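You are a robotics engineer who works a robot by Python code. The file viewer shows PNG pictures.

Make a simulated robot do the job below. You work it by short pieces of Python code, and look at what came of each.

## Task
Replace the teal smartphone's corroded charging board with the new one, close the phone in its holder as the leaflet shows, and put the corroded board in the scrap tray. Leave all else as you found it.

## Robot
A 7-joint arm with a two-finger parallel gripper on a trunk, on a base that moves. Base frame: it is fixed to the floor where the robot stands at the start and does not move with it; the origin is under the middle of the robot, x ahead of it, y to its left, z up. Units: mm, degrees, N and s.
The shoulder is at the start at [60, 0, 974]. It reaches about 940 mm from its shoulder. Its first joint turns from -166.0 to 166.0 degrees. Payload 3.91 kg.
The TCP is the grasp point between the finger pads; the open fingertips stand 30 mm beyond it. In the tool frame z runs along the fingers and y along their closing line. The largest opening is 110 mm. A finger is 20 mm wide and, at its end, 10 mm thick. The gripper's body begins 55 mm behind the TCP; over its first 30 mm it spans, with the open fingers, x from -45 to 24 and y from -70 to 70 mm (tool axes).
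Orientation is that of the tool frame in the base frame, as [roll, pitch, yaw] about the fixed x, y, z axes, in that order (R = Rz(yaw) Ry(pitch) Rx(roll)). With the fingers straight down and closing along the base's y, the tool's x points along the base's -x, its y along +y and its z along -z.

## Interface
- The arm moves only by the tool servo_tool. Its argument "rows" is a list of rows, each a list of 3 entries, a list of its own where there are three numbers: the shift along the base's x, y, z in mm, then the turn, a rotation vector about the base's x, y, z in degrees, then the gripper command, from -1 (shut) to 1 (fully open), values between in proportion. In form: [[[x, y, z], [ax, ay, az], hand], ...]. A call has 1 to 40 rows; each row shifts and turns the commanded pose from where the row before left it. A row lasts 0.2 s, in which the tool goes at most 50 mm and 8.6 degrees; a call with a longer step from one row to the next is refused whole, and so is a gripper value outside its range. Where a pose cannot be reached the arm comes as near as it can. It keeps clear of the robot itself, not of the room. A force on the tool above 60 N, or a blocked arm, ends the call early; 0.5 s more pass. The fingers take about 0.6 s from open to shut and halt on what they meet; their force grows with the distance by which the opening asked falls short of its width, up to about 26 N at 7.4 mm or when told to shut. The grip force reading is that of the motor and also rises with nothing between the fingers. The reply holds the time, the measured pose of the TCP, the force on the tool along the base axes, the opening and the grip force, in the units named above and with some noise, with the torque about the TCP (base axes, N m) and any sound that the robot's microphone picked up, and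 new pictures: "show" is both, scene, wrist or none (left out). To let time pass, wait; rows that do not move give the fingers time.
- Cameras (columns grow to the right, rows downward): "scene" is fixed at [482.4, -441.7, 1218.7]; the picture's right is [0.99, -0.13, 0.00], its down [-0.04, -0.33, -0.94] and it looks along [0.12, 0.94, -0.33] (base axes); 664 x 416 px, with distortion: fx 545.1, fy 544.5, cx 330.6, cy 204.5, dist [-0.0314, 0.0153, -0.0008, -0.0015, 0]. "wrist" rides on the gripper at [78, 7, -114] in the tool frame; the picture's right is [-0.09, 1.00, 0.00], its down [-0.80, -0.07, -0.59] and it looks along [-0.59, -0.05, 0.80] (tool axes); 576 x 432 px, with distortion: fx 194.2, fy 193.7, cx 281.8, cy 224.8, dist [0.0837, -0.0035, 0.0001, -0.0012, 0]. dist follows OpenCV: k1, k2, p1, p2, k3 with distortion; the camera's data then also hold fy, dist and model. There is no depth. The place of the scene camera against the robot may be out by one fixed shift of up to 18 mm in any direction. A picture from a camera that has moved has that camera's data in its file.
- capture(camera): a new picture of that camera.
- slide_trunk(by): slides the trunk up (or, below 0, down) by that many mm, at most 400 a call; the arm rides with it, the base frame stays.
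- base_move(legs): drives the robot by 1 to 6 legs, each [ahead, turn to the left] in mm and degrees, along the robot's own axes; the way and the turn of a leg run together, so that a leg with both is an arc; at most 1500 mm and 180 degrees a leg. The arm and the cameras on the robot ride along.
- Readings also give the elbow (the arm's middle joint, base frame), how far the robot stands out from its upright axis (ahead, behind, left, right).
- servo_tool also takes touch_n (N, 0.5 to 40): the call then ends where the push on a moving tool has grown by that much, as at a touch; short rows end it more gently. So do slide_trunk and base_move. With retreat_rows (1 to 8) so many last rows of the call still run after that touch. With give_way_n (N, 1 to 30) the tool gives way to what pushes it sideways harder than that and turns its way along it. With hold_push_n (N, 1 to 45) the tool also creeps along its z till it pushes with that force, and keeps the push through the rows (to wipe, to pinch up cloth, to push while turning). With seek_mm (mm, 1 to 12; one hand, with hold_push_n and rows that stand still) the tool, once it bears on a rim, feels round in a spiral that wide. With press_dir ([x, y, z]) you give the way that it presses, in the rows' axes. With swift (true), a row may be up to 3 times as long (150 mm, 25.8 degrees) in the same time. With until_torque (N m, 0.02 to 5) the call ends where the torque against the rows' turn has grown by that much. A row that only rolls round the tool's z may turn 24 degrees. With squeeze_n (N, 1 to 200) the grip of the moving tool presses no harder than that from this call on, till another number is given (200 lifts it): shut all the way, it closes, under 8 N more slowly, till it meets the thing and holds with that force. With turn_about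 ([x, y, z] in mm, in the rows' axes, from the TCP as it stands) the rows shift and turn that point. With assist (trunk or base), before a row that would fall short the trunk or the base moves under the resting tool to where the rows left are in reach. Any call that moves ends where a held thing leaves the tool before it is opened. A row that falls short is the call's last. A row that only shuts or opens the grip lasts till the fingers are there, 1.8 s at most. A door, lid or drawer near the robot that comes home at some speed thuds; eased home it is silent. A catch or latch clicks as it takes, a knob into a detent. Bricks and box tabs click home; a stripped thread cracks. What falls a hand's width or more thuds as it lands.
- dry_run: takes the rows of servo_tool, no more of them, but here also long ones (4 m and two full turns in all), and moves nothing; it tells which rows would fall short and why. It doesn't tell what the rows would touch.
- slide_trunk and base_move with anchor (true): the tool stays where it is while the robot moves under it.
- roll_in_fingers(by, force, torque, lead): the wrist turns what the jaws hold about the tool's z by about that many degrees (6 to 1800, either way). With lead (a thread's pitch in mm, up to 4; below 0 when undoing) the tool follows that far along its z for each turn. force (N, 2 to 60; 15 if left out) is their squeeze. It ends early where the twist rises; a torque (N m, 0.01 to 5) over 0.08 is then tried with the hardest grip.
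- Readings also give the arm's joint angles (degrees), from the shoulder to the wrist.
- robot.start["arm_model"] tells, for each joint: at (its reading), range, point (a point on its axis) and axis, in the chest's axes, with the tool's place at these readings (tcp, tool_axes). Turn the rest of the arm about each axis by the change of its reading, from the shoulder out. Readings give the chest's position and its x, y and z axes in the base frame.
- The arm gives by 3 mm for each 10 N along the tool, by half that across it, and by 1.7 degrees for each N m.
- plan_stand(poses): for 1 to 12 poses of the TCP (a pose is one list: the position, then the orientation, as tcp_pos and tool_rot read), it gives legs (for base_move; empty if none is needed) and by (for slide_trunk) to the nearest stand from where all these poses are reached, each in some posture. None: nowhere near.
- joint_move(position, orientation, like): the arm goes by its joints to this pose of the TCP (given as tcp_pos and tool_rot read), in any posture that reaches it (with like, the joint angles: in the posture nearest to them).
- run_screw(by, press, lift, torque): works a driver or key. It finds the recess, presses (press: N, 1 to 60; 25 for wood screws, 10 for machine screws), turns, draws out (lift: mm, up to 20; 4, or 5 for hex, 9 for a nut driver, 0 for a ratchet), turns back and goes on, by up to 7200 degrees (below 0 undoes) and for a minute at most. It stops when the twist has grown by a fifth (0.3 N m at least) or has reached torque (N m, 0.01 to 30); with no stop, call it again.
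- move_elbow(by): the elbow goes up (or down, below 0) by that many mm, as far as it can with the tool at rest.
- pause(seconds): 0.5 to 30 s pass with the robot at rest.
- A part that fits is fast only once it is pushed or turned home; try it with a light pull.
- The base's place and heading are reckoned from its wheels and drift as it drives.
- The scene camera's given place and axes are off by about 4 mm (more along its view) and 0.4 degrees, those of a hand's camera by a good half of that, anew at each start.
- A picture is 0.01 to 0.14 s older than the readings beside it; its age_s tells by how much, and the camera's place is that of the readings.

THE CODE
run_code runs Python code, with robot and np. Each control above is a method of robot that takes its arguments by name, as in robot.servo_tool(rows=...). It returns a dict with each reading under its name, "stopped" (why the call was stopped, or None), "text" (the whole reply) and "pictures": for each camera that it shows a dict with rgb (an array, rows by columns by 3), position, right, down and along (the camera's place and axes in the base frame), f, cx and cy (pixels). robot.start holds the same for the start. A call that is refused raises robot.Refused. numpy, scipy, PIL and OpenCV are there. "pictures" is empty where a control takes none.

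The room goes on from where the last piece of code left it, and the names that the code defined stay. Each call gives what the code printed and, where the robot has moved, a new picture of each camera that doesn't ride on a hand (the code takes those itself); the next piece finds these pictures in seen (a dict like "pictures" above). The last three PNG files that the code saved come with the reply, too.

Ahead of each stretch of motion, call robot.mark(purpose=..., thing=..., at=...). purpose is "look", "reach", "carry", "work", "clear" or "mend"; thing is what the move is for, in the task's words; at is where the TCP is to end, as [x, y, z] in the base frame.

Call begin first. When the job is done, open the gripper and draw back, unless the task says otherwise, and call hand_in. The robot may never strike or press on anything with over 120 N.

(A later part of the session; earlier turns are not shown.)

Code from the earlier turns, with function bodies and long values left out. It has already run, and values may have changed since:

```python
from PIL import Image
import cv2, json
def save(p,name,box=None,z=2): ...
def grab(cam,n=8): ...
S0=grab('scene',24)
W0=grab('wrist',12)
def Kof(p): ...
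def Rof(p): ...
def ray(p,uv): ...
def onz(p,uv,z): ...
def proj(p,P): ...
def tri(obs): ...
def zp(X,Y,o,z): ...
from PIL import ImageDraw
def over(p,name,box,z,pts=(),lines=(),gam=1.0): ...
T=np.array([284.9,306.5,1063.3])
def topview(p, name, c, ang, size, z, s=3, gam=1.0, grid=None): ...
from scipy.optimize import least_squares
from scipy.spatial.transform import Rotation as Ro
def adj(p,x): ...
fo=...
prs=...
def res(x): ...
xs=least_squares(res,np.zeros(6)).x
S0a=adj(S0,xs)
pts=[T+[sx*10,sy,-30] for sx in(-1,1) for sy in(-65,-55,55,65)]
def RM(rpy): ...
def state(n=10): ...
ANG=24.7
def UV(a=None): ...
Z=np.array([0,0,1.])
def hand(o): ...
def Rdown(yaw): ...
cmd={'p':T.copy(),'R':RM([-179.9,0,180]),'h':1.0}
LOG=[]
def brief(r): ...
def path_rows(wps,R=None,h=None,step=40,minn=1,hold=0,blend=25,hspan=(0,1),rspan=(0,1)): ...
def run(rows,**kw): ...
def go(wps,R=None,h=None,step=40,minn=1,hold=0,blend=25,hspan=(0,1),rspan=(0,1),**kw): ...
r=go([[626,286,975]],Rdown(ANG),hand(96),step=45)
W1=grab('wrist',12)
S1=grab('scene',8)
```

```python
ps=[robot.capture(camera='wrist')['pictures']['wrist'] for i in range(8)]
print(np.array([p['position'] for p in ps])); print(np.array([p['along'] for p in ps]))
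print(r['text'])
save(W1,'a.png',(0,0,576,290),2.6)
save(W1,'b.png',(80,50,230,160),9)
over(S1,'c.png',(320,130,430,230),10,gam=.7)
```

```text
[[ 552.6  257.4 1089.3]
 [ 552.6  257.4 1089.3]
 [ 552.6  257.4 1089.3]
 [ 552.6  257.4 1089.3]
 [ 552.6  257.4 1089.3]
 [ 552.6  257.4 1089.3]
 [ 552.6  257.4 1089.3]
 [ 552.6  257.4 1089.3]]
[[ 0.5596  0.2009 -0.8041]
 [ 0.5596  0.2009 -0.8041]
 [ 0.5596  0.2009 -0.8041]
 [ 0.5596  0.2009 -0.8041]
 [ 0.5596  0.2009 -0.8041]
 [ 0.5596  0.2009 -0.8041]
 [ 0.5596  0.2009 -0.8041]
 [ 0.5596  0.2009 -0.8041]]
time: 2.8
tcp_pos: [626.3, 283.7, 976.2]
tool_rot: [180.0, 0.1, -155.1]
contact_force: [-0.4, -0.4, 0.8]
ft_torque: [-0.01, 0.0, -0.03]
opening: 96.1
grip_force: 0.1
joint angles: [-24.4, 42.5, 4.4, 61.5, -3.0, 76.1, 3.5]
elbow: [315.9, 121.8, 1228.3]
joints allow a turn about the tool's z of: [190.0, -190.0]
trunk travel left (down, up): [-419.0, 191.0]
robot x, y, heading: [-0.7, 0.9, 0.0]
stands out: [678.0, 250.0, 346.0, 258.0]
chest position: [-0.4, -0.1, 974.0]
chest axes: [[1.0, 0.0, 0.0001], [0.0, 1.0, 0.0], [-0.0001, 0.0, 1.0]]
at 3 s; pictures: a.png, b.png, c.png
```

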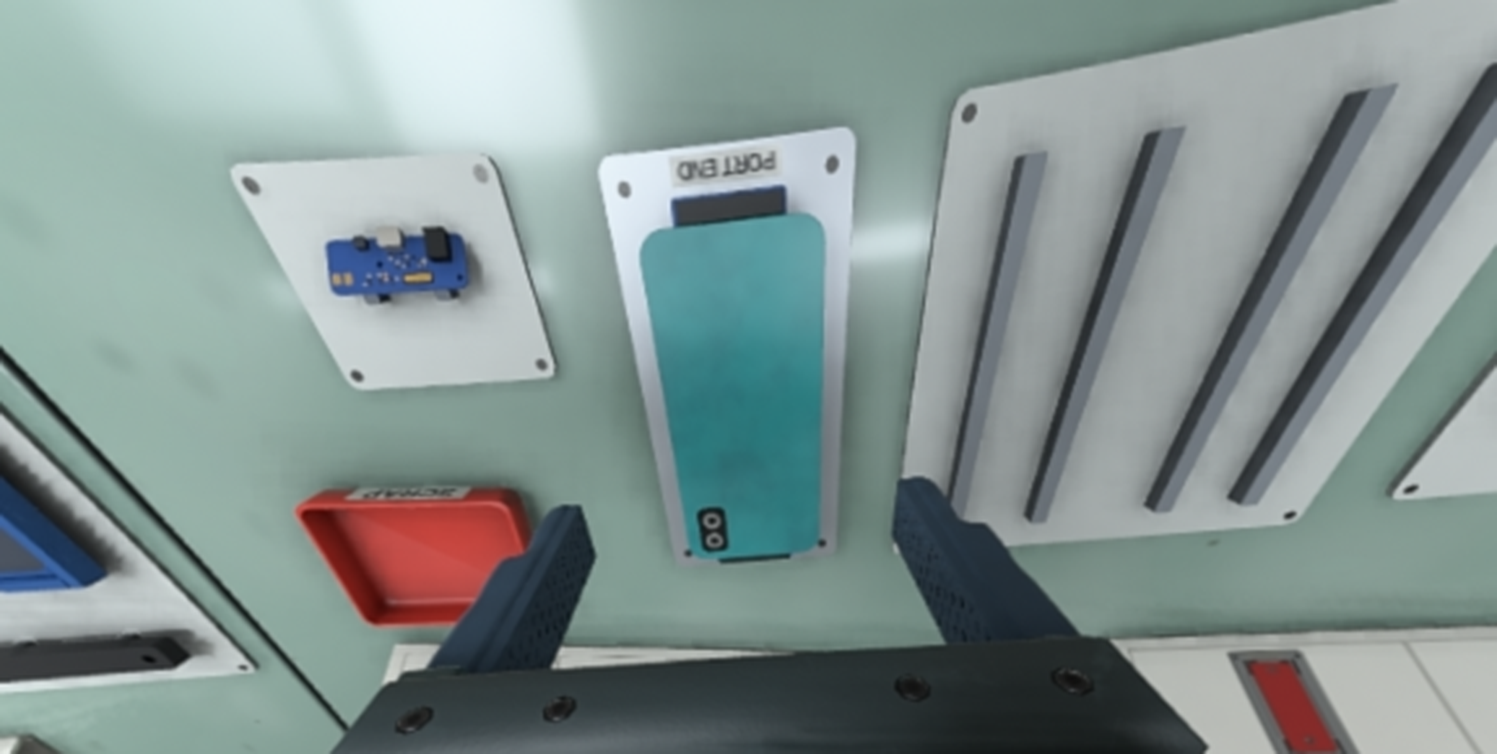

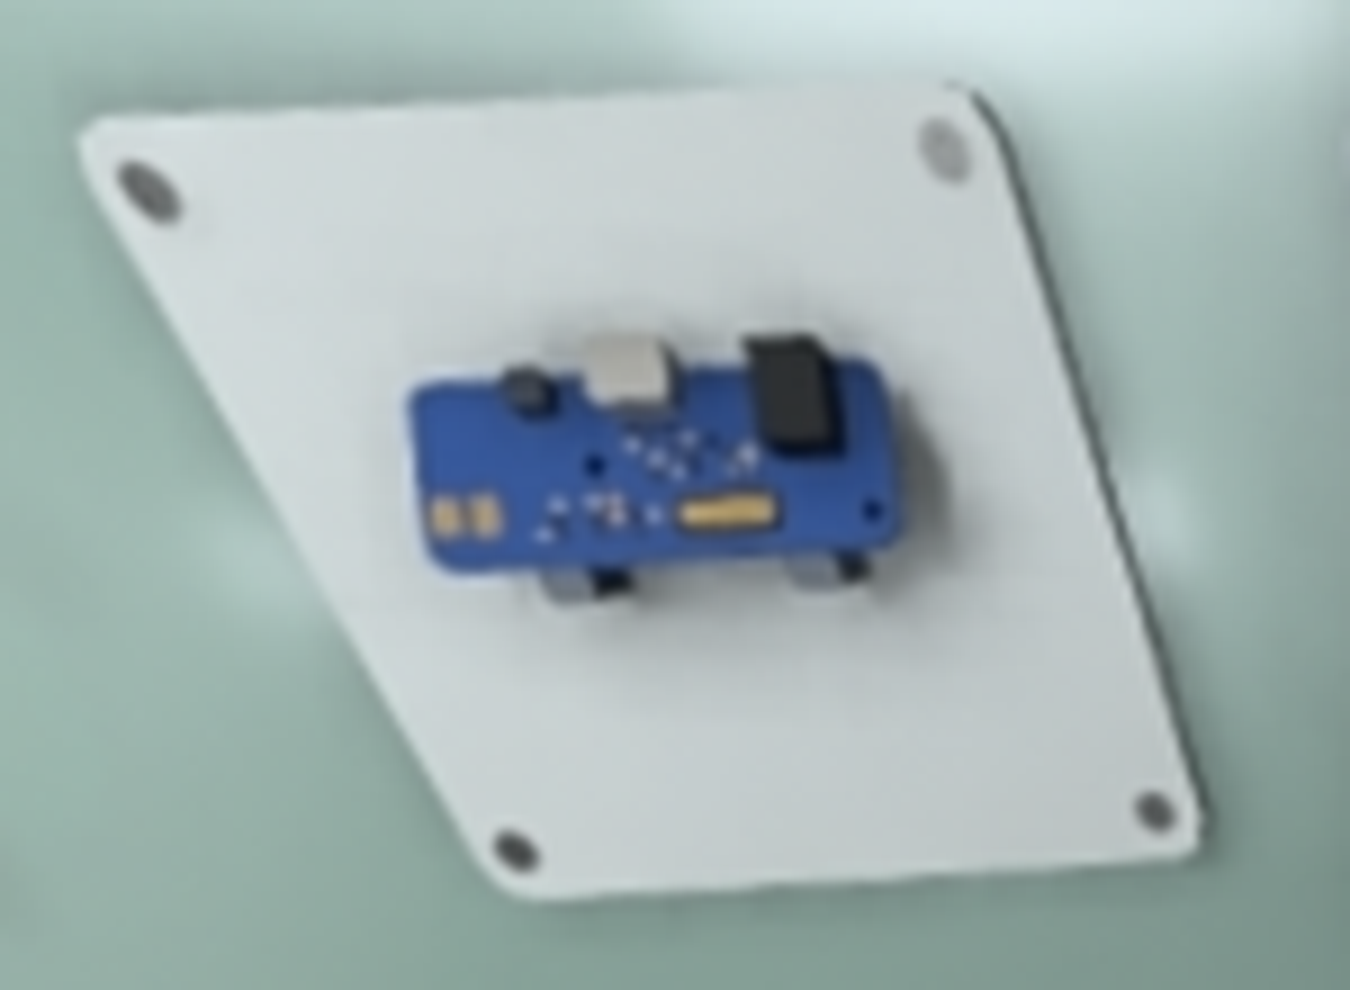

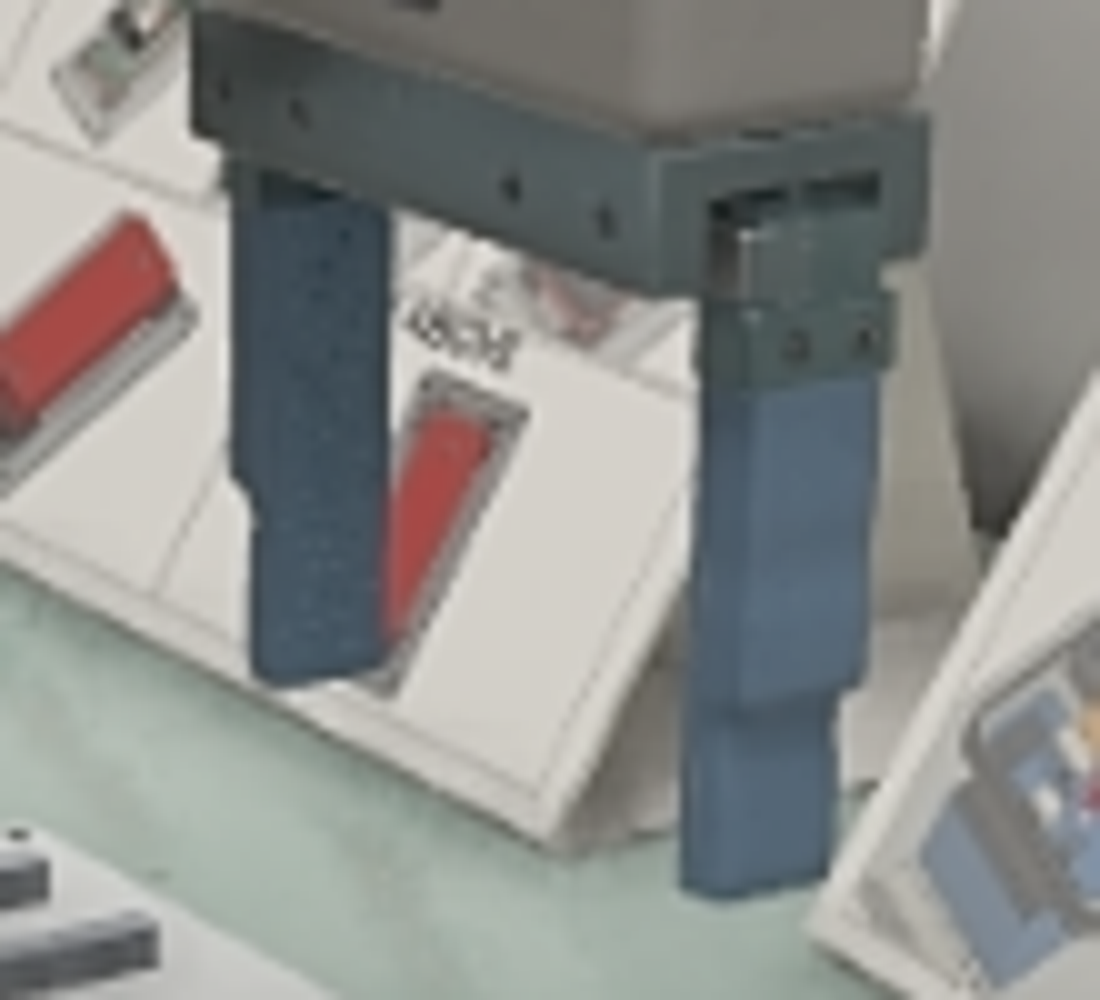

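```python
RCT=Rof(W0)@RM([180,0,180]).as_matrix()   # rows: camera axes in tool frame
PCT=np.array([78,6.9,-114.])
def toolpose(p):
    R=Rof(p).T@RCT; return np.array(p['position'])-R@PCT,R
def now():
    p,R=toolpose(robot.capture(camera='wrist')['pictures']['wrist']); return p,Ro.from_matrix(R)
for w in(W0,W1): p,R=toolpose(w);print(p.round(2),Ro.from_matrix(R).as_euler('xyz',degrees=True).round(2))
def blob(p,uv,rad=3.5,sign=1):
    g=p['rgb'].mean(2); uv=np.array(uv,float)
    for it in range(8):
        k=6;n=int(rad*k);d=np.arange(-n,n+1)/k; X,Y=np.meshgrid(d,d)
        a=sign*cv2.remap(g.astype(np.float32),(X+uv[0]).astype(np.float32),(Y+uv[1]).astype(np.float32),cv2.INTER_CUBIC)
        rr=np.hypot(X,Y); bg=np.percentile(a[(rr>rad*.7)&(rr<rad)],60); lo=a[rr<rad*.5].min()
        m=(a<lo+.5*(bg-lo)).astype(np.uint8); nl,lab=cv2.connectedComponents(m)
        i=np.unravel_index(np.argmin(np.where(rr<rad*.5,a,1e9)),a.shape); m=lab==lab[i]
        uv=uv+[X[m].mean(),Y[m].mean()]
    return uv
OBS={}  # (view,name)->uv
VW={'W0':W0,'W1':W1}
sc={'pFL':zp(90,189,(220,200),6),'pNR':zp(394,442,(220,200),6),'fNL':zp(514,504,(220,200),6),'kN':zp(5,149,(220,200),6),
    'pFFL':zp(610,80,(220,200),6),'fNR':zp(692,647,(220,200),6),'fFR':zp(1259,466,(220,200),6),'kF':zp(517,45,(220,200),6),
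    'bNL':zp(94,293,(345,305),12),'bFL':zp(593,118,(345,305),12),'bFR':zp(1129,499,(345,305),12),'bNR':zp(606,714,(345,305),12)}
for k,v in sc.items(): OBS['S',k]=blob(S0,v,3); print(k,(OBS['S',k]-v).round(2),end=' ')
for k,v in {'pFL':(651,271),'pNR':(286,426),'fNL':(217,468),'kN':(755,209)}.items():
    v=zp(*v,(230,130),4);OBS['W0',k]=blob(W0,v,2.6);print(k,(OBS['W0',k]-v).round(2),end=' ')
for k,(v,rad) in {'pNR':((968,112),5.5),'fNL':((832,163),5.5),'fNR':((624,189),5),'fFR':((688,553),2.5),'fFL':((822,543),2.5),'pFFL':((1290,515),3.5),'kF':((1411,489),4),'bNL':((481,173),5),'bFL':((541,364),3.6),'bFR':((357,376),3.6),'bNR':((251,185),5.5)}.items():
    v=zp(*v,(0,0),2.6);OBS['W1',k]=blob(W1,v,rad);print(k,(OBS['W1',k]-v).round(2),end=' ')
over(W1,'a.png',(190,175,250,235),18,gam=.6)
over(W1,'b.png',(325,170,385,230),18,gam=.6)
over(S0,'c.png',(300,235,440,320),10,gam=.7)
```

```text
[ 284.9  305.8 1063.1] [180.   0. 180.]
[626.37 283.89 975.36] [ 1.800e+02  4.000e-02 -1.552e+02]
pFL [0.13 0.15] pNR [-0.01  0.07] fNL [0.23 0.2 ] kN [-0.04  2.25] pFFL [0.19 0.16] fNR [-0.03  0.14] fFR [0.18 0.08] kF [0.09 0.07] bNL [0.07 0.09] bFL [0.06 0.13] bFR [0.07 0.2 ] bNR [-0.    0.16] pFL [-0.07  0.2 ] pNR [-0.12  0.15] fNL [0.26 0.32] kN [0.06 0.19] pNR [0.66 0.45] fNL [0.2  0.55] fNR [0.28 0.28] fFR [0.36 0.07] fFL [0.07 0.03] pFFL [0.16 0.14] kF [0.17 0.11] bNL [0.05 0.36] bFL [0.32 0.26] bFR [0.09 0.06] bNR [0.09 0.25]
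at 3 s; pictures: a.png, b.png, c.png
```

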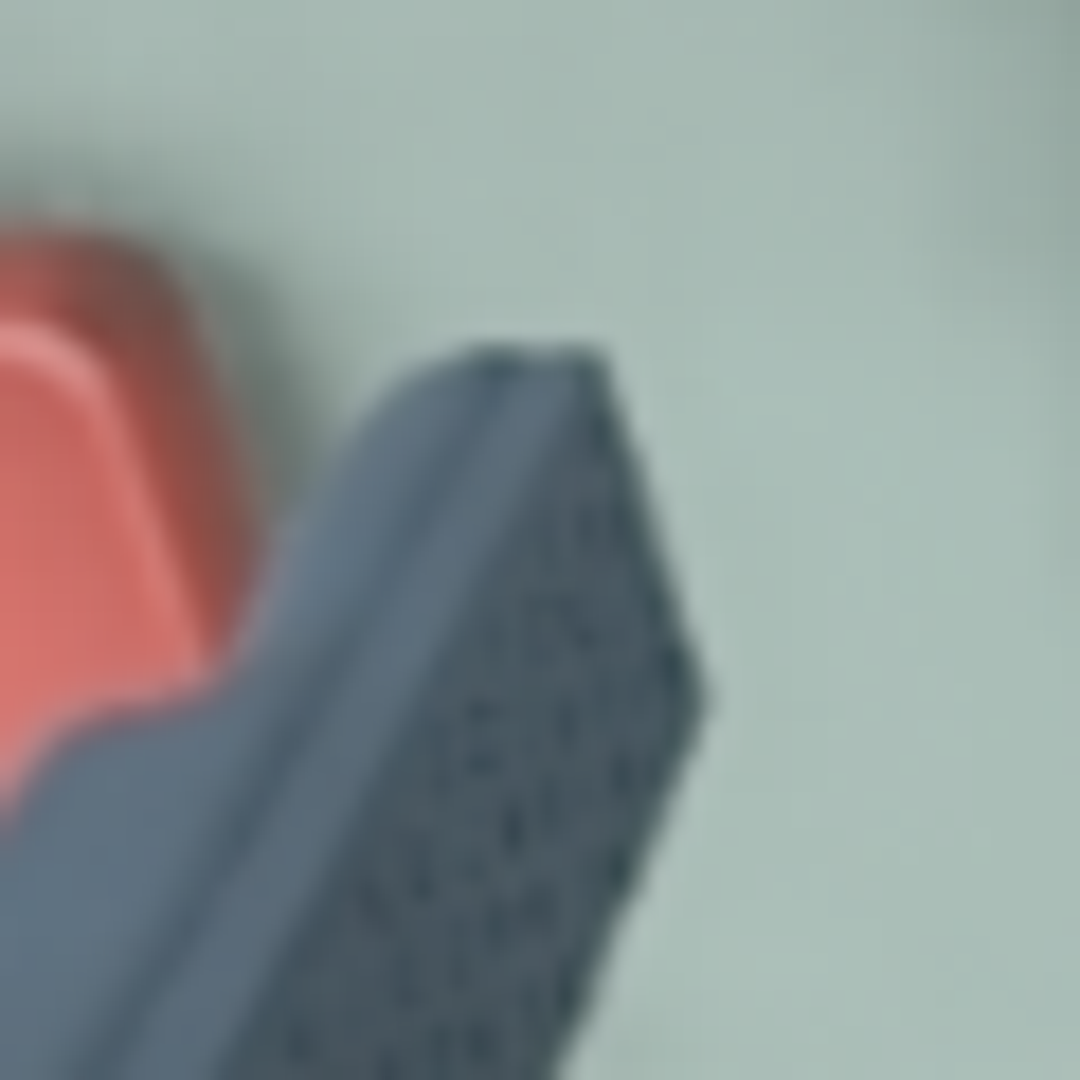

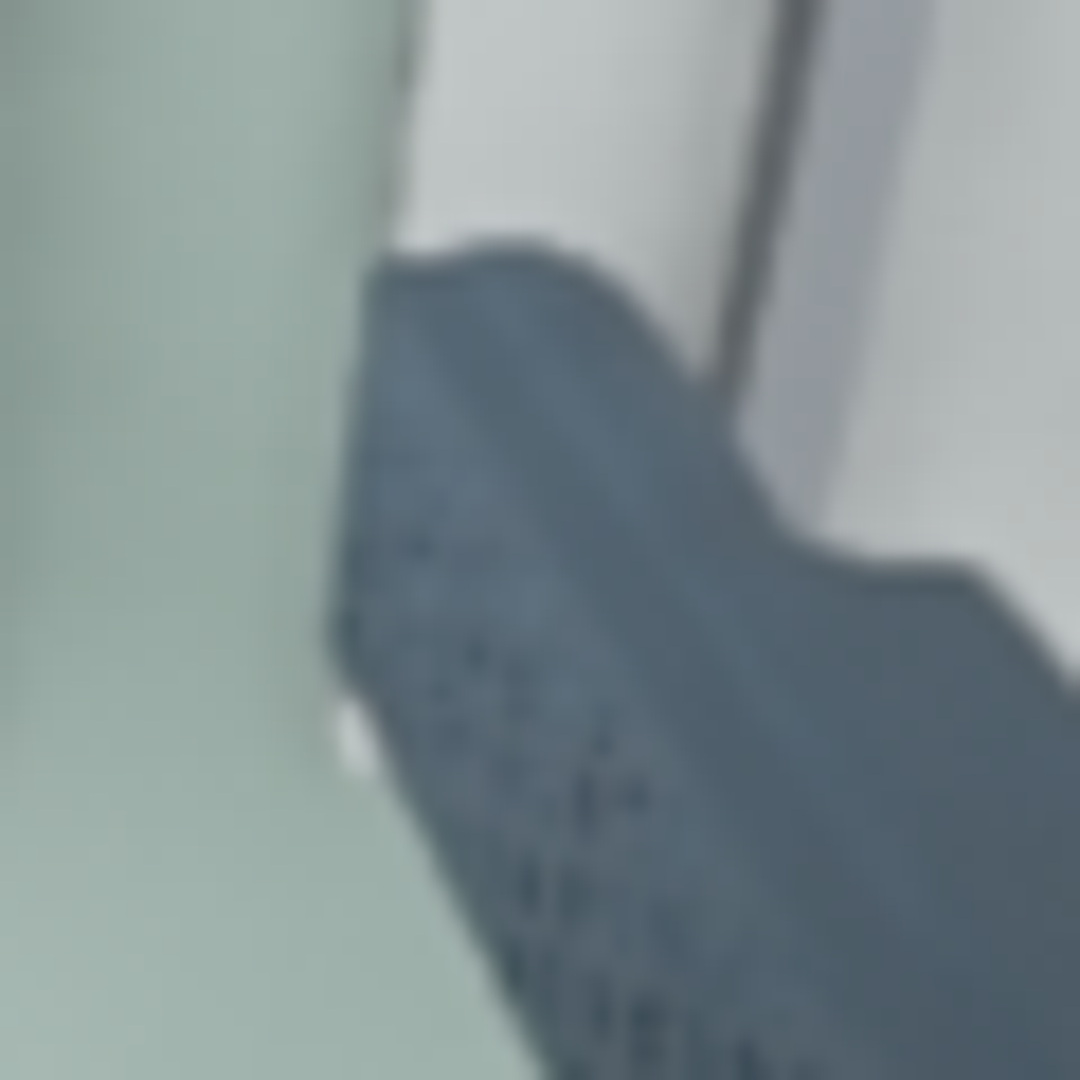

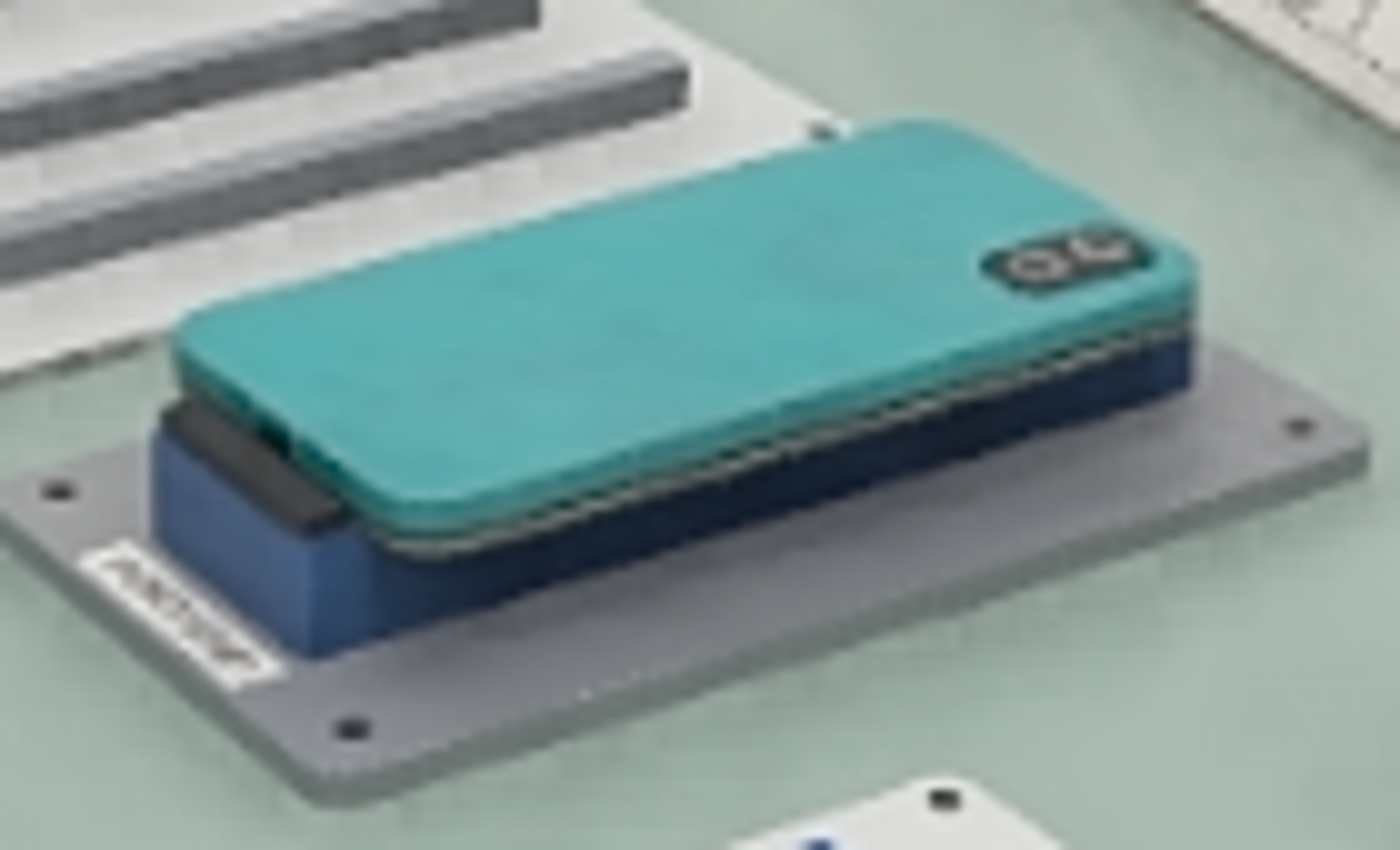

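```python
OBS['S','kN']=sc['kN']+.12
def adjw(p,x,e=None):
    tp,R=toolpose(p)
    if e is not None: tp=tp+e[:3]; R=Ro.from_rotvec(np.radians(e[3:])).as_matrix()@R
    q=dict(p); q['position']=tp+R@(PCT+x[:3]); C=RCT@Ro.from_rotvec(np.radians(x[3:6])).as_matrix().T@R.T
    q['right'],q['down'],q['along']=C
    if len(x)>6: q['f']=p['f']*(1+x[6]/100);q['fy']=p['fy']*(1+x[6]/100);q['cx']=p['cx']+x[7];q['cy']=p['cy']+x[8]
    return q
# finger obs: (cam, view, sx, y, uv, sigma)
FO=[('w','W1',1,-48,zp(606,347,(190,175),18),.3),('w','W1',-1,-48,zp(712,700,(190,175),18),.4),('w','W1',1,48,zp(372,258,(325,170),18),.3),('w','W1',-1,48,zp(326,645,(325,170),18),.4),
 ('w','W0',1,-55,zp(383,158,(130,160),4.5),.5),('w','W0',-1,-55,zp(410,240,(130,160),4.5),.6),('w','W0',1,55,zp(1011,106,(130,160),4.5),.5),('w','W0',-1,55,zp(999,200,(130,160),4.5),.6),
 ('s','W0',1,-64,zp(325,1058,(60,30),8),.7),('s','W0',-1,-64,zp(457,1056,(60,30),8),.7),('s','W0',1,55,zp(508,888,(60,30),8),.5),('s','W0',-1,55,zp(622,886,(60,30),8),.5),
 ('s','W1',1,48,zp(278,690,(320,130),10),.6),('s','W1',-1,48,zp(386,668,(320,130),10),.6),('s','W1',1,-48,zp(681,888,(320,130),10),.6),('s','W1',-1,-57,zp(832,880,(320,130),10),.7)]
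def BA(verbose=True,se=(.25,.05)):
    global XS,XW,PT,EV,HW
    names=sorted({k for _,k in OBS if sum(1 for (_,n) in OBS if n==k)>1}); views=list(VW)
    P0=[tri([((S0a if v=='S' else VW[v]),uv) for (v,n),uv in OBS.items() if n==k])[0] for k in names]
    x0=np.r_[xs,np.zeros(9),9.5,np.zeros(6*len(views)),np.ravel(P0)]
    def un(x): return x[:6],x[6:15],x[15],dict(zip(views,x[16:16+6*len(views)].reshape(-1,6))),dict(zip(names,x[16+6*len(views):].reshape(-1,3)))
    def f(x,show=False):
        a,b,hw,E,P=un(x); C={v:adjw(VW[v],b,E[v]) for v in views}; C['S']=adj(S0,a); r=[]
        for v in C:
            ks=[k for k in names if (v,k) in OBS]
            if not ks: continue
            e=proj(C[v],[P[k] for k in ks])-np.array([OBS[v,k] for k in ks]); r.append(e.ravel()/.15)
            if show: print(v,'rms',e.std().round(2),{k:tuple(q.round(2)) for k,q in zip(ks,e) if abs(q).max()>.3})
        for c,v,sx,y,uv,sg in FO:
            tp,R=toolpose(VW[v]); tp=tp+E[v][:3]; R=Ro.from_rotvec(np.radians(E[v][3:])).as_matrix()@R
            e=proj(C['S'] if c=='s' else C[v],tp+R@[sx*hw,y,30])[0]-uv; r.append(e/sg)
            if show: print(c,v,e.round(1),end=';')
        for g in (['pFL','pNR','pFFL','bNL','bFL','bFR','bNR','kN','kF'],['fNL','fNR','fFR','fFL']):
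            z=np.array([P[k][2] for k in g if k in P]); r.append((z-z.mean())/.15)
        r+=[a[:3]/10,a[3:]/.3,b[:3]/2,b[3:6]/.2,b[6:]/np.array([.3,.7,.7]),[(hw-9.5)/1]]+[E[v]/np.repeat(se,3) for v in views]
        return np.concatenate(r)
    sol=least_squares(f,x0,loss='soft_l1',f_scale=2); XS,XW,HW,EV,PT=un(sol.x)
    if verbose:
        f(sol.x,True); print('\nXS',XS.round(2),'XW',XW.round(2),'hw',round(HW,2)); print({k:v.round(2) for k,v in EV.items()}); print({k:v.round(1) for k,v in PT.items()})
        sd=np.sqrt(np.diag(np.linalg.inv(sol.jac.T@sol.jac))); print('sd XW',sd[6:15].round(2),'sd fNL',un(sd)[4]['fNL'].round(2))
BA()
def CW(p,v=None): return adjw(p,XW,EV.get(v))
def CS(p): return adj(p,XS)
for a,b in [('fNR','fNL'),('bNR','bNL'),('pNR','pFL')]: d=PT[b]-PT[a];print(np.linalg.norm(d),np.degrees(np.arctan2(d[1],d[0]))-90)
for a,b in [('fNR','fFR'),('bNR','bFR'),('pFL','pFFL')]: d=PT[b]-PT[a];print(np.linalg.norm(d),np.degrees(np.arctan2(d[1],d[0])))
print((PT['fNL']+PT['fFR'])/2)
```

```text
W0 rms 0.04 {}
W1 rms 0.04 {}
S rms 0.06 {}
w W1 [ 0.2 -0.1];w W1 [0.3 0.1];w W1 [-0.5  0.1];w W1 [-0.4 -0.4];w W0 [ 0.1 -0.3];w W0 [0.6 1.2];w W0 [-0.1  0. ];w W0 [-0.6  0.4];s W0 [ 0.4 -0.1];s W0 [-0.3 -0.3];s W0 [-0.  -0.2];s W0 [-0.7 -0.2];s W1 [ 0.1 -0.3];s W1 [-0.2 -0.2];s W1 [-1.  -0.5];s W1 [-0.9 -0.3];
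XS [ -5.58   3.93 -10.6   -0.27  -0.2    0.15] XW [ 0.19 -2.12  2.72 -0.08  0.42 -0.04 -0.04 -0.17 -1.33] hw 9.49
{'W0': array([ 0.15,  0.01, -0.1 ,  0.01, -0.01, -0.01]), 'W1': array([-0.14, -0.01,  0.1 , -0.01,  0.03,  0.02])}
{'bFL': array([642.5, 189.8, 822.8]), 'bFR': array([679.6, 110.2, 822.8]), 'bNL': array([581. , 161.1, 822.8]), 'bNR': array([618.1,  81.5, 822.8]), 'fFR': array([720.9, 286.8, 824.9]), 'fNL': array([530.5, 288.3, 824.9]), 'fNR': array([565.1, 214.2, 824.9]), 'kF': array([558.4, 631.6, 822.8]), 'kN': array([388.1, 552.3, 822.8]), 'pFFL': array([587.3, 593.2, 822.8]), 'pFL': array([416.7, 513.9, 822.9]), 'pNR': array([502.2, 330.2, 822.8])}
sd XW [0.46 0.35 0.54 0.1  0.15 0.09 0.28 0.43 0.53] sd fNL [0.4  0.42 0.56]
81.80809429622832 24.99401267073833
87.86168234585726 24.982039753879647
202.586653359057 24.951877855029295
171.8932913164078 24.97721713775397
67.89814658271061 24.977552150915095
188.08795347073215 24.93684706248166
[625.70268025 287.55828712 824.89637549]
at 3 s; pictures: none, as the robot has not moved
```

```python
ANG=24.98;U,V=UV();O=np.array([625.7,287.55,0])
def Wd(u,v,z): return O+u*U+v*V+z*Z
def Lc(P): d=np.array(P)-O; return np.array([d@U,d@V,d[2]]).round(2)
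w1=CW(W1,'W1');s0=CS(S0)
for a,b in [((1037,267),(711.5,521)),((1100,248),(714,540))]:
    X,e=tri([(s0,zp(*a,(300,235),10)),(w1,zp(*b,(0,0),2.6)+.2)]);print(Lc(X),e)
def rrect(u0,u1,v0,v1,r,z):
    L=[]
    for cu,cv,a0 in[(u1-r,v1-r,0),(u0+r,v1-r,90),(u0+r,v0+r,180),(u1-r,v0+r,270)]:
        L+=[(cu+r*np.cos(np.radians(a0+t)),cv+r*np.sin(np.radians(a0+t))) for t in np.linspace(0,90,8)]
    L.append(L[0]); M=[]
    for a,b in zip(L[:-1],L[1:]): M+=[Wd(a[0]+(b[0]-a[0])*t,a[1]+(b[1]-a[1])*t,z) for t in np.linspace(0,1,8)]
    return np.array(M)
topview(w1,'a.png',O,ANG,(120,200),853,6,grid=10)
topview(s0,'b.png',O,ANG,(120,200),853,6,grid=10)
```

```text
[ 48.9 -21.2 853.6] [array([ 0.2, -0.1]), array([ 0.1, -0.2])]
[ 60.78 -21.32 853.73] [array([ 0., -0.]), array([ 0., -0.])]
at 3 s; pictures: a.png, b.png
```

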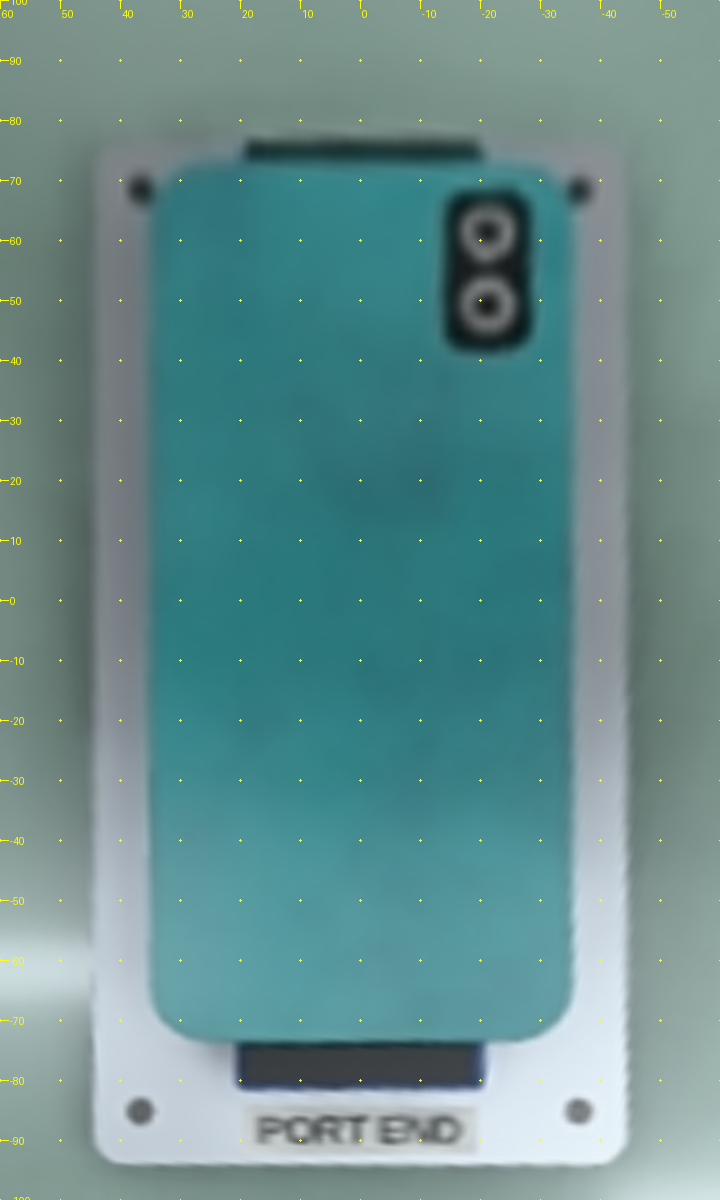

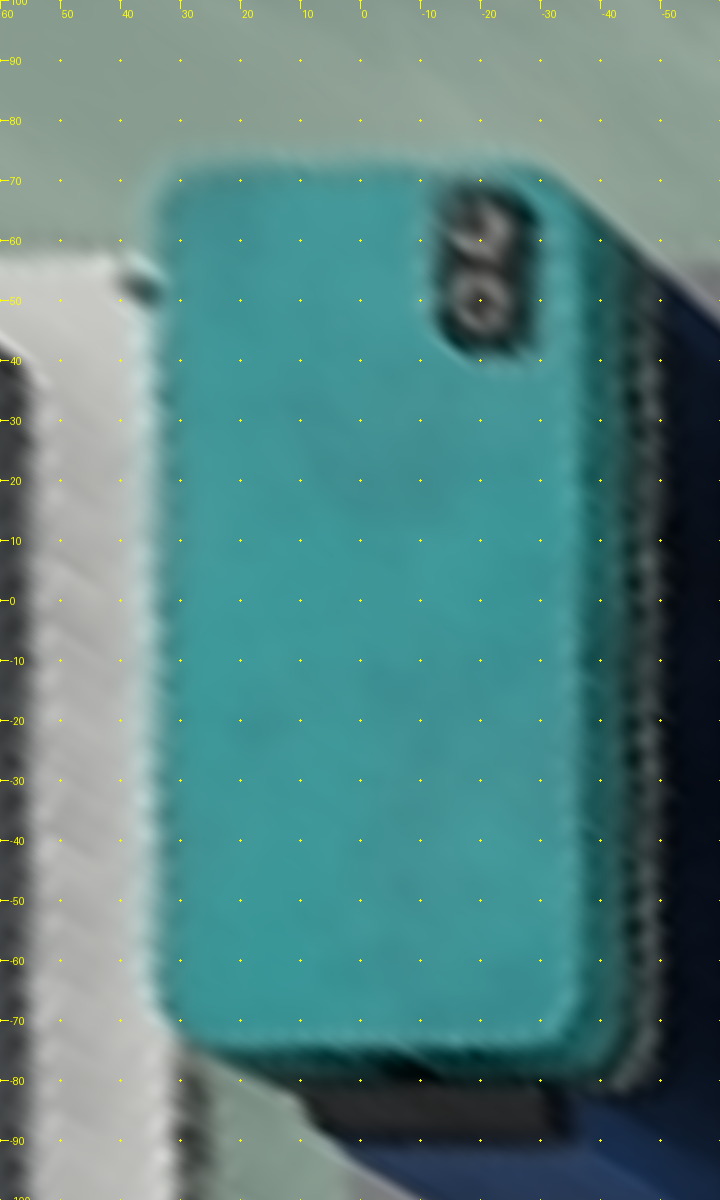

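```python
def samp(p,P):
    P=np.array(P);uv=proj(p,P.reshape(-1,3)).astype(np.float32)
    from scipy.ndimage import map_coordinates
    return np.stack([map_coordinates(p['rgb'][...,c],[uv[:,1],uv[:,0]],order=3,mode='nearest') for c in range(3)],-1).reshape(P.shape)
for z in np.arange(854,841,-.5): print(z,samp(s0,[Wd(u,-35.5,z) for u in np.arange(-55,30,.5)]).mean(0).round(0))
def sideview(p,name,v,u0,u1,z0,z1,s=10,gam=.7):
    us=np.arange(u0,u1,1/s);zs=np.arange(z1,z0,-1/s)
    P=O+us[None,:,None]*U+v*V+zs[:,None,None]*Z
    im=(255*(np.clip(samp(p,P),0,255)/255)**gam).astype(np.uint8);I=Image.fromarray(im);d=ImageDraw.Draw(I)
    for z in range(int(np.ceil(z0/5)*5),int(z1),5):
        d.text((2,(z1-z)*s-5),str(z),fill=(255,255,0))
        for u in range(int(np.ceil(u0/10)*10),int(u1),10): x,y=(u-u0)*s,(z1-z)*s; d.ellipse([x-1,y-1,x+1,y+1],fill=(255,255,0)); d.text((x,2),str(u),fill=(255,255,0))
    I.save(name)
sideview(s0,'a.png',-35.5,-90,40,830,875)
# rails: near top corner on the scene camera's side
for a,b in [((408,371),(1026,154)),((332,309),(1160,130)),((237,236),(1368,89))]:
    X,e=tri([(s0,zp(*a,(220,200),6)),(w1,zp(*b,(0,0),2.6)+.2)]);print(Lc(X),e)
topview(w1,'b.png',Wd(0,170,0),ANG,(280,240),833,4.5,grid=20)
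```

```text
854.0 [ 71. 150. 152.]
853.5 [ 70. 147. 149.]
853.0 [ 65. 139. 141.]
852.5 [ 56. 127. 128.]
852.0 [ 45. 113. 114.]
851.5 [ 35. 100. 101.]
851.0 [29. 91. 92.]
850.5 [28. 87. 87.]
850.0 [32. 88. 87.]
849.5 [37. 89. 89.]
849.0 [41. 90. 89.]
848.5 [42. 86. 85.]
848.0 [38. 77. 76.]
847.5 [31. 65. 64.]
847.0 [27. 55. 54.]
846.5 [29. 52. 51.]
846.0 [38. 56. 55.]
845.5 [50. 64. 63.]
845.0 [57. 69. 68.]
844.5 [57. 66. 66.]
844.0 [47. 55. 56.]
843.5 [33. 40. 42.]
843.0 [20. 26. 30.]
842.5 [11. 17. 22.]
842.0 [ 7. 13. 20.]
841.5 [ 7. 13. 21.]
[-79.72 110.35 832.08] [array([-0.2, -0. ]), array([-0.3,  0.3])]
[-79.88 154.25 833.13] [array([0., 0.]), array([ 0.1, -0.1])]
[-79.88 215.97 832.58] [array([0.1, 0. ]), array([ 0.2, -0.1])]
at 3 s; pictures: a.png, b.png
```

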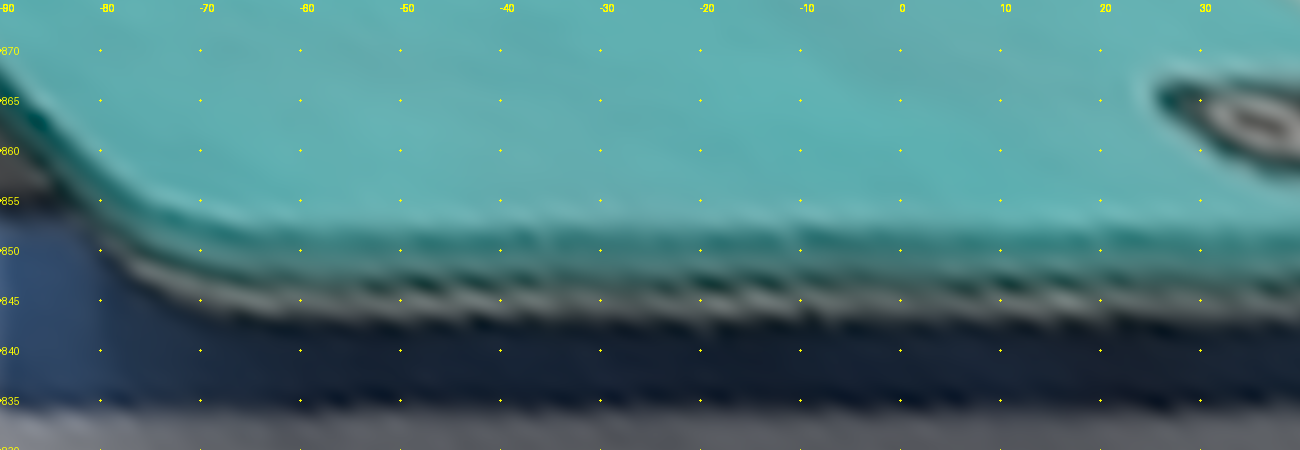

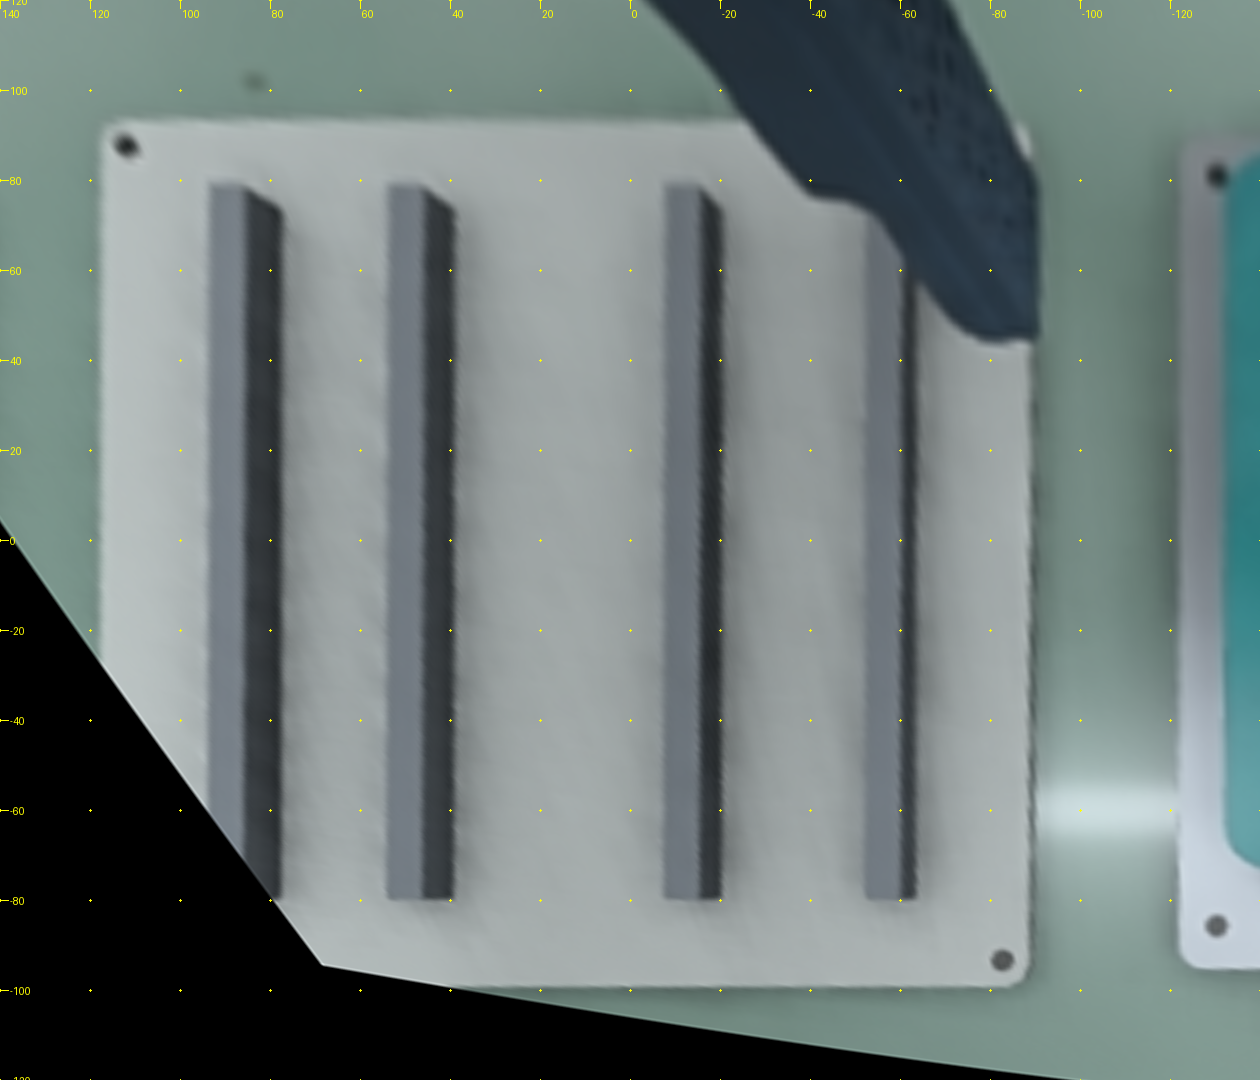

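```python
def sync():
    p,R=now(); cmd['p']=p; cmd['R']=R
def where():
    p,R=now(); rv=(R*Rdown(ANG).inv()).as_rotvec(degrees=True); print('at uvz',Lc(p),'rot uvz',np.round([rv@U,rv@V,rv[2]],2))
sync()
robot.mark(purpose='reach',thing='back cover of the teal smartphone',at=list(Wd(0,0,878.3)))
r=go([Wd(0,0,893)],Rdown(ANG),hand(84),step=30); where()
W2=grab('wrist',12);S2=grab('scene',8);VW['W2']=W2
def addobs(v,names,dia=5.0):
    c=CW(VW[v])
    for k in names:
        uv=proj(c,PT[k])[0]
        if not(6<uv[0]<570 and 6<uv[1]<426): continue
        rad=max(np.linalg.norm(proj(c,PT[k]+d*dia/2)[0]-uv) for d in(U,V,(U+V)*.707,(U-V)*.707))*1.25+1
        b=blob(VW[v],uv,rad); print(k,uv.round(1),(b-uv).round(2))
        if np.linalg.norm(b-uv)<2: OBS[v,k]=b
over(CW(W2),'a.png',(0,0,576,290),2.6,list(PT.values()),[rrect(-73.5,73.5,-35.5,35.5,9,852.3)])
```

```text
cmd [625.7  287.55 893.  ] [-180.      0.   -155.02]
t 4.0 pos [624.8, 290.5, 895.3] rot [180.0, 0.1, -155.2] F [-0.1, 0.7, 0.4] M [0.03, -0.02, 0.03] open 84.1 gf 0.0 stop None
  > joints allow a turn about the tool's z of: [190.0, -200.0]
at uvz [4.7000e-01 1.6400e+00 8.9666e+02] rot uvz [-0.13 -0.03 -0.1 ]
at 4 s; pictures: scene, a.png
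```

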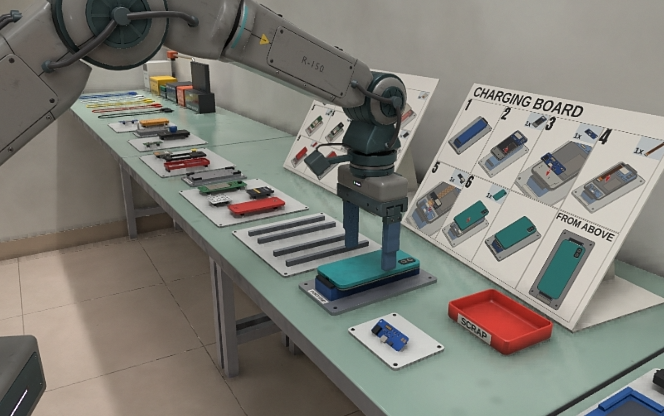

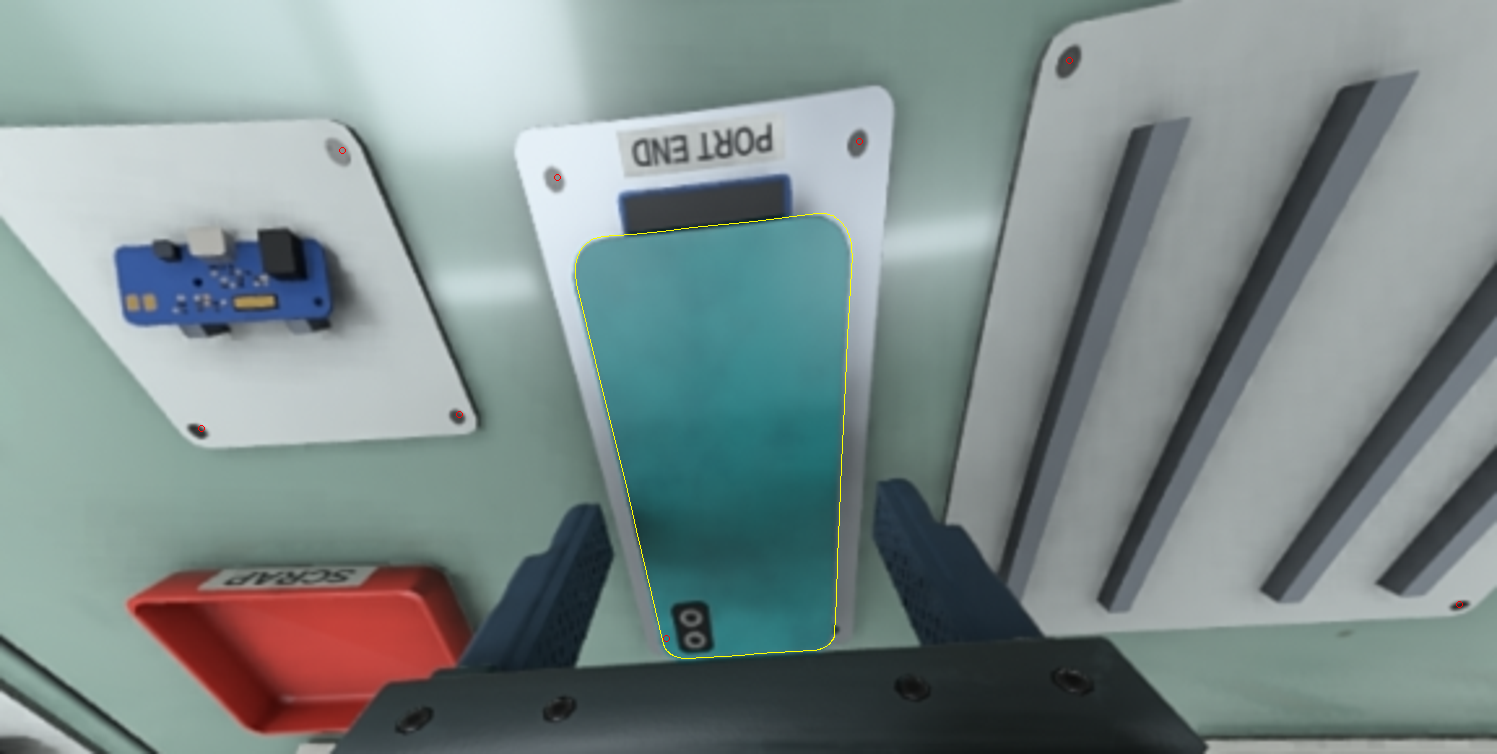

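```python
np.set_printoptions(suppress=True)
addobs('W2',['fNL','fNR','bNL','bFL','bFR','pNR','pFFL']); BA(se=(.7,.1))
for i in range(3):
    r=robot.pause(seconds=.5); brief(r); where(); print(Lc(r['tcp_pos']),r['joint angles'],r['chest position'])
```

```text
fNL [330.2  54.1] [-0.75  0.59]
fNR [214.   67.8] [-1.16  0.83]
bNL [131.2  57.3] [-1.57  0.82]
bFL [176.4 158.8] [-0.95  1.08]
bFR [ 77.  164.2] [-1.37  1.18]
pNR [411.   22.9] [-0.28  0.37]
pFFL [560.8 232. ] [0.4  0.37]
W0 rms 0.04 {}
W1 rms 0.04 {}
W2 rms 0.02 {}
S rms 0.05 {}
w W1 [ 0.2 -0.1];w W1 [0.2 0.1];w W1 [-0.4  0.1];w W1 [-0.3 -0.4];w W0 [-0.  -0.3];w W0 [0.6 1.2];w W0 [-0. -0.];w W0 [-0.5  0.3];s W0 [0.3 0.1];s W0 [-0.3 -0.1];s W0 [ 0.1 -0. ];s W0 [-0.6 -0.1];s W1 [ 0.1 -0.3];s W1 [-0.2 -0.2];s W1 [-0.8 -0.4];s W1 [-0.7 -0.2];
XS [ -4.84   6.83 -11.52  -0.25  -0.22   0.19] XW [ 0.3  -2.02  2.87 -0.06  0.28 -0.01  0.03 -0.11 -1.01] hw 9.48
{'W0': array([ 1.23,  0.02, -0.28, -0.01, -0.02, -0.03]), 'W1': array([-0.33, -0.12,  0.68, -0.03,  0.06,  0.06]), 'W2': array([-0.63,  0.07, -0.29,  0.05,  0.03, -0.03])}
{'bFL': array([642.3, 189.9, 824.1]), 'bFR': array([679.2, 110.7, 824.1]), 'bNL': array([581. , 161.4, 824.1]), 'bNR': array([618. ,  82.1, 824. ]), 'fFR': array([720.2, 286.6, 826.2]), 'fNL': array([530.7, 288. , 826.1]), 'fNR': array([565.2, 214.2, 826.1]), 'kF': array([558.3, 630. , 824.1]), 'kN': array([388.9, 550.8, 824. ]), 'pFFL': array([587. , 591.7, 824.1]), 'pFL': array([417.4, 512.5, 824.1]), 'pNR': array([502.5, 329.7, 824.1])}
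sd XW [0.49 0.42 0.53 0.09 0.15 0.1  0.27 0.47 0.55] sd fNL [0.56 0.53 0.78]
t 4.5 pos [624.9, 290.6, 895.4] rot [180.0, 0.1, -155.2] F [-1.2, -0.2, 0.5] M [-0.04, 0.03, -0.03] open 84.1 gf 0.2 stop None
  > mean force: [-0.21, -0.4, 0.42]
at uvz [  0.6    1.72 896.76] rot uvz [-0.12 -0.03 -0.11]
[  0.56   3.1  895.4 ] [-24.9, 46.1, 4.2, 68.2, -3.4, 65.8, 4.3] [-0.2, 0.0, 974.0]
t 5.0 pos [624.9, 290.6, 895.4] rot [180.0, 0.1, -155.2] F [0.7, 0.3, -0.6] M [0.0, -0.01, 0.03] open 84.1 gf 0.1 stop None
  > mean force: [0.11, -0.12, -0.3]
at uvz [  0.56   1.63 896.76] rot uvz [-0.12 -0.03 -0.11]
[  0.56   3.1  895.4 ] [-24.9, 46.1, 4.2, 68.2, -3.4, 65.8, 4.3] [-0.2, 0.0, 974.0]
t 5.5 pos [624.9, 290.6, 895.4] rot [180.0, 0.1, -155.2] F [-0.2, -0.1, -0.4] M [0.0, -0.02, -0.01] open 84.1 gf 0.1 stop None
  > mean force: [0.32, 0.12, -0.25]
at uvz [  0.56   1.63 896.76] rot uvz [-0.12 -0.03 -0.11]
[  0.56   3.1  895.4 ] [-24.9, 46.1, 4.2, 68.2, -3.4, 65.8, 4.3] [-0.2, 0.0, 974.0]
at 6 s; pictures: scene
```

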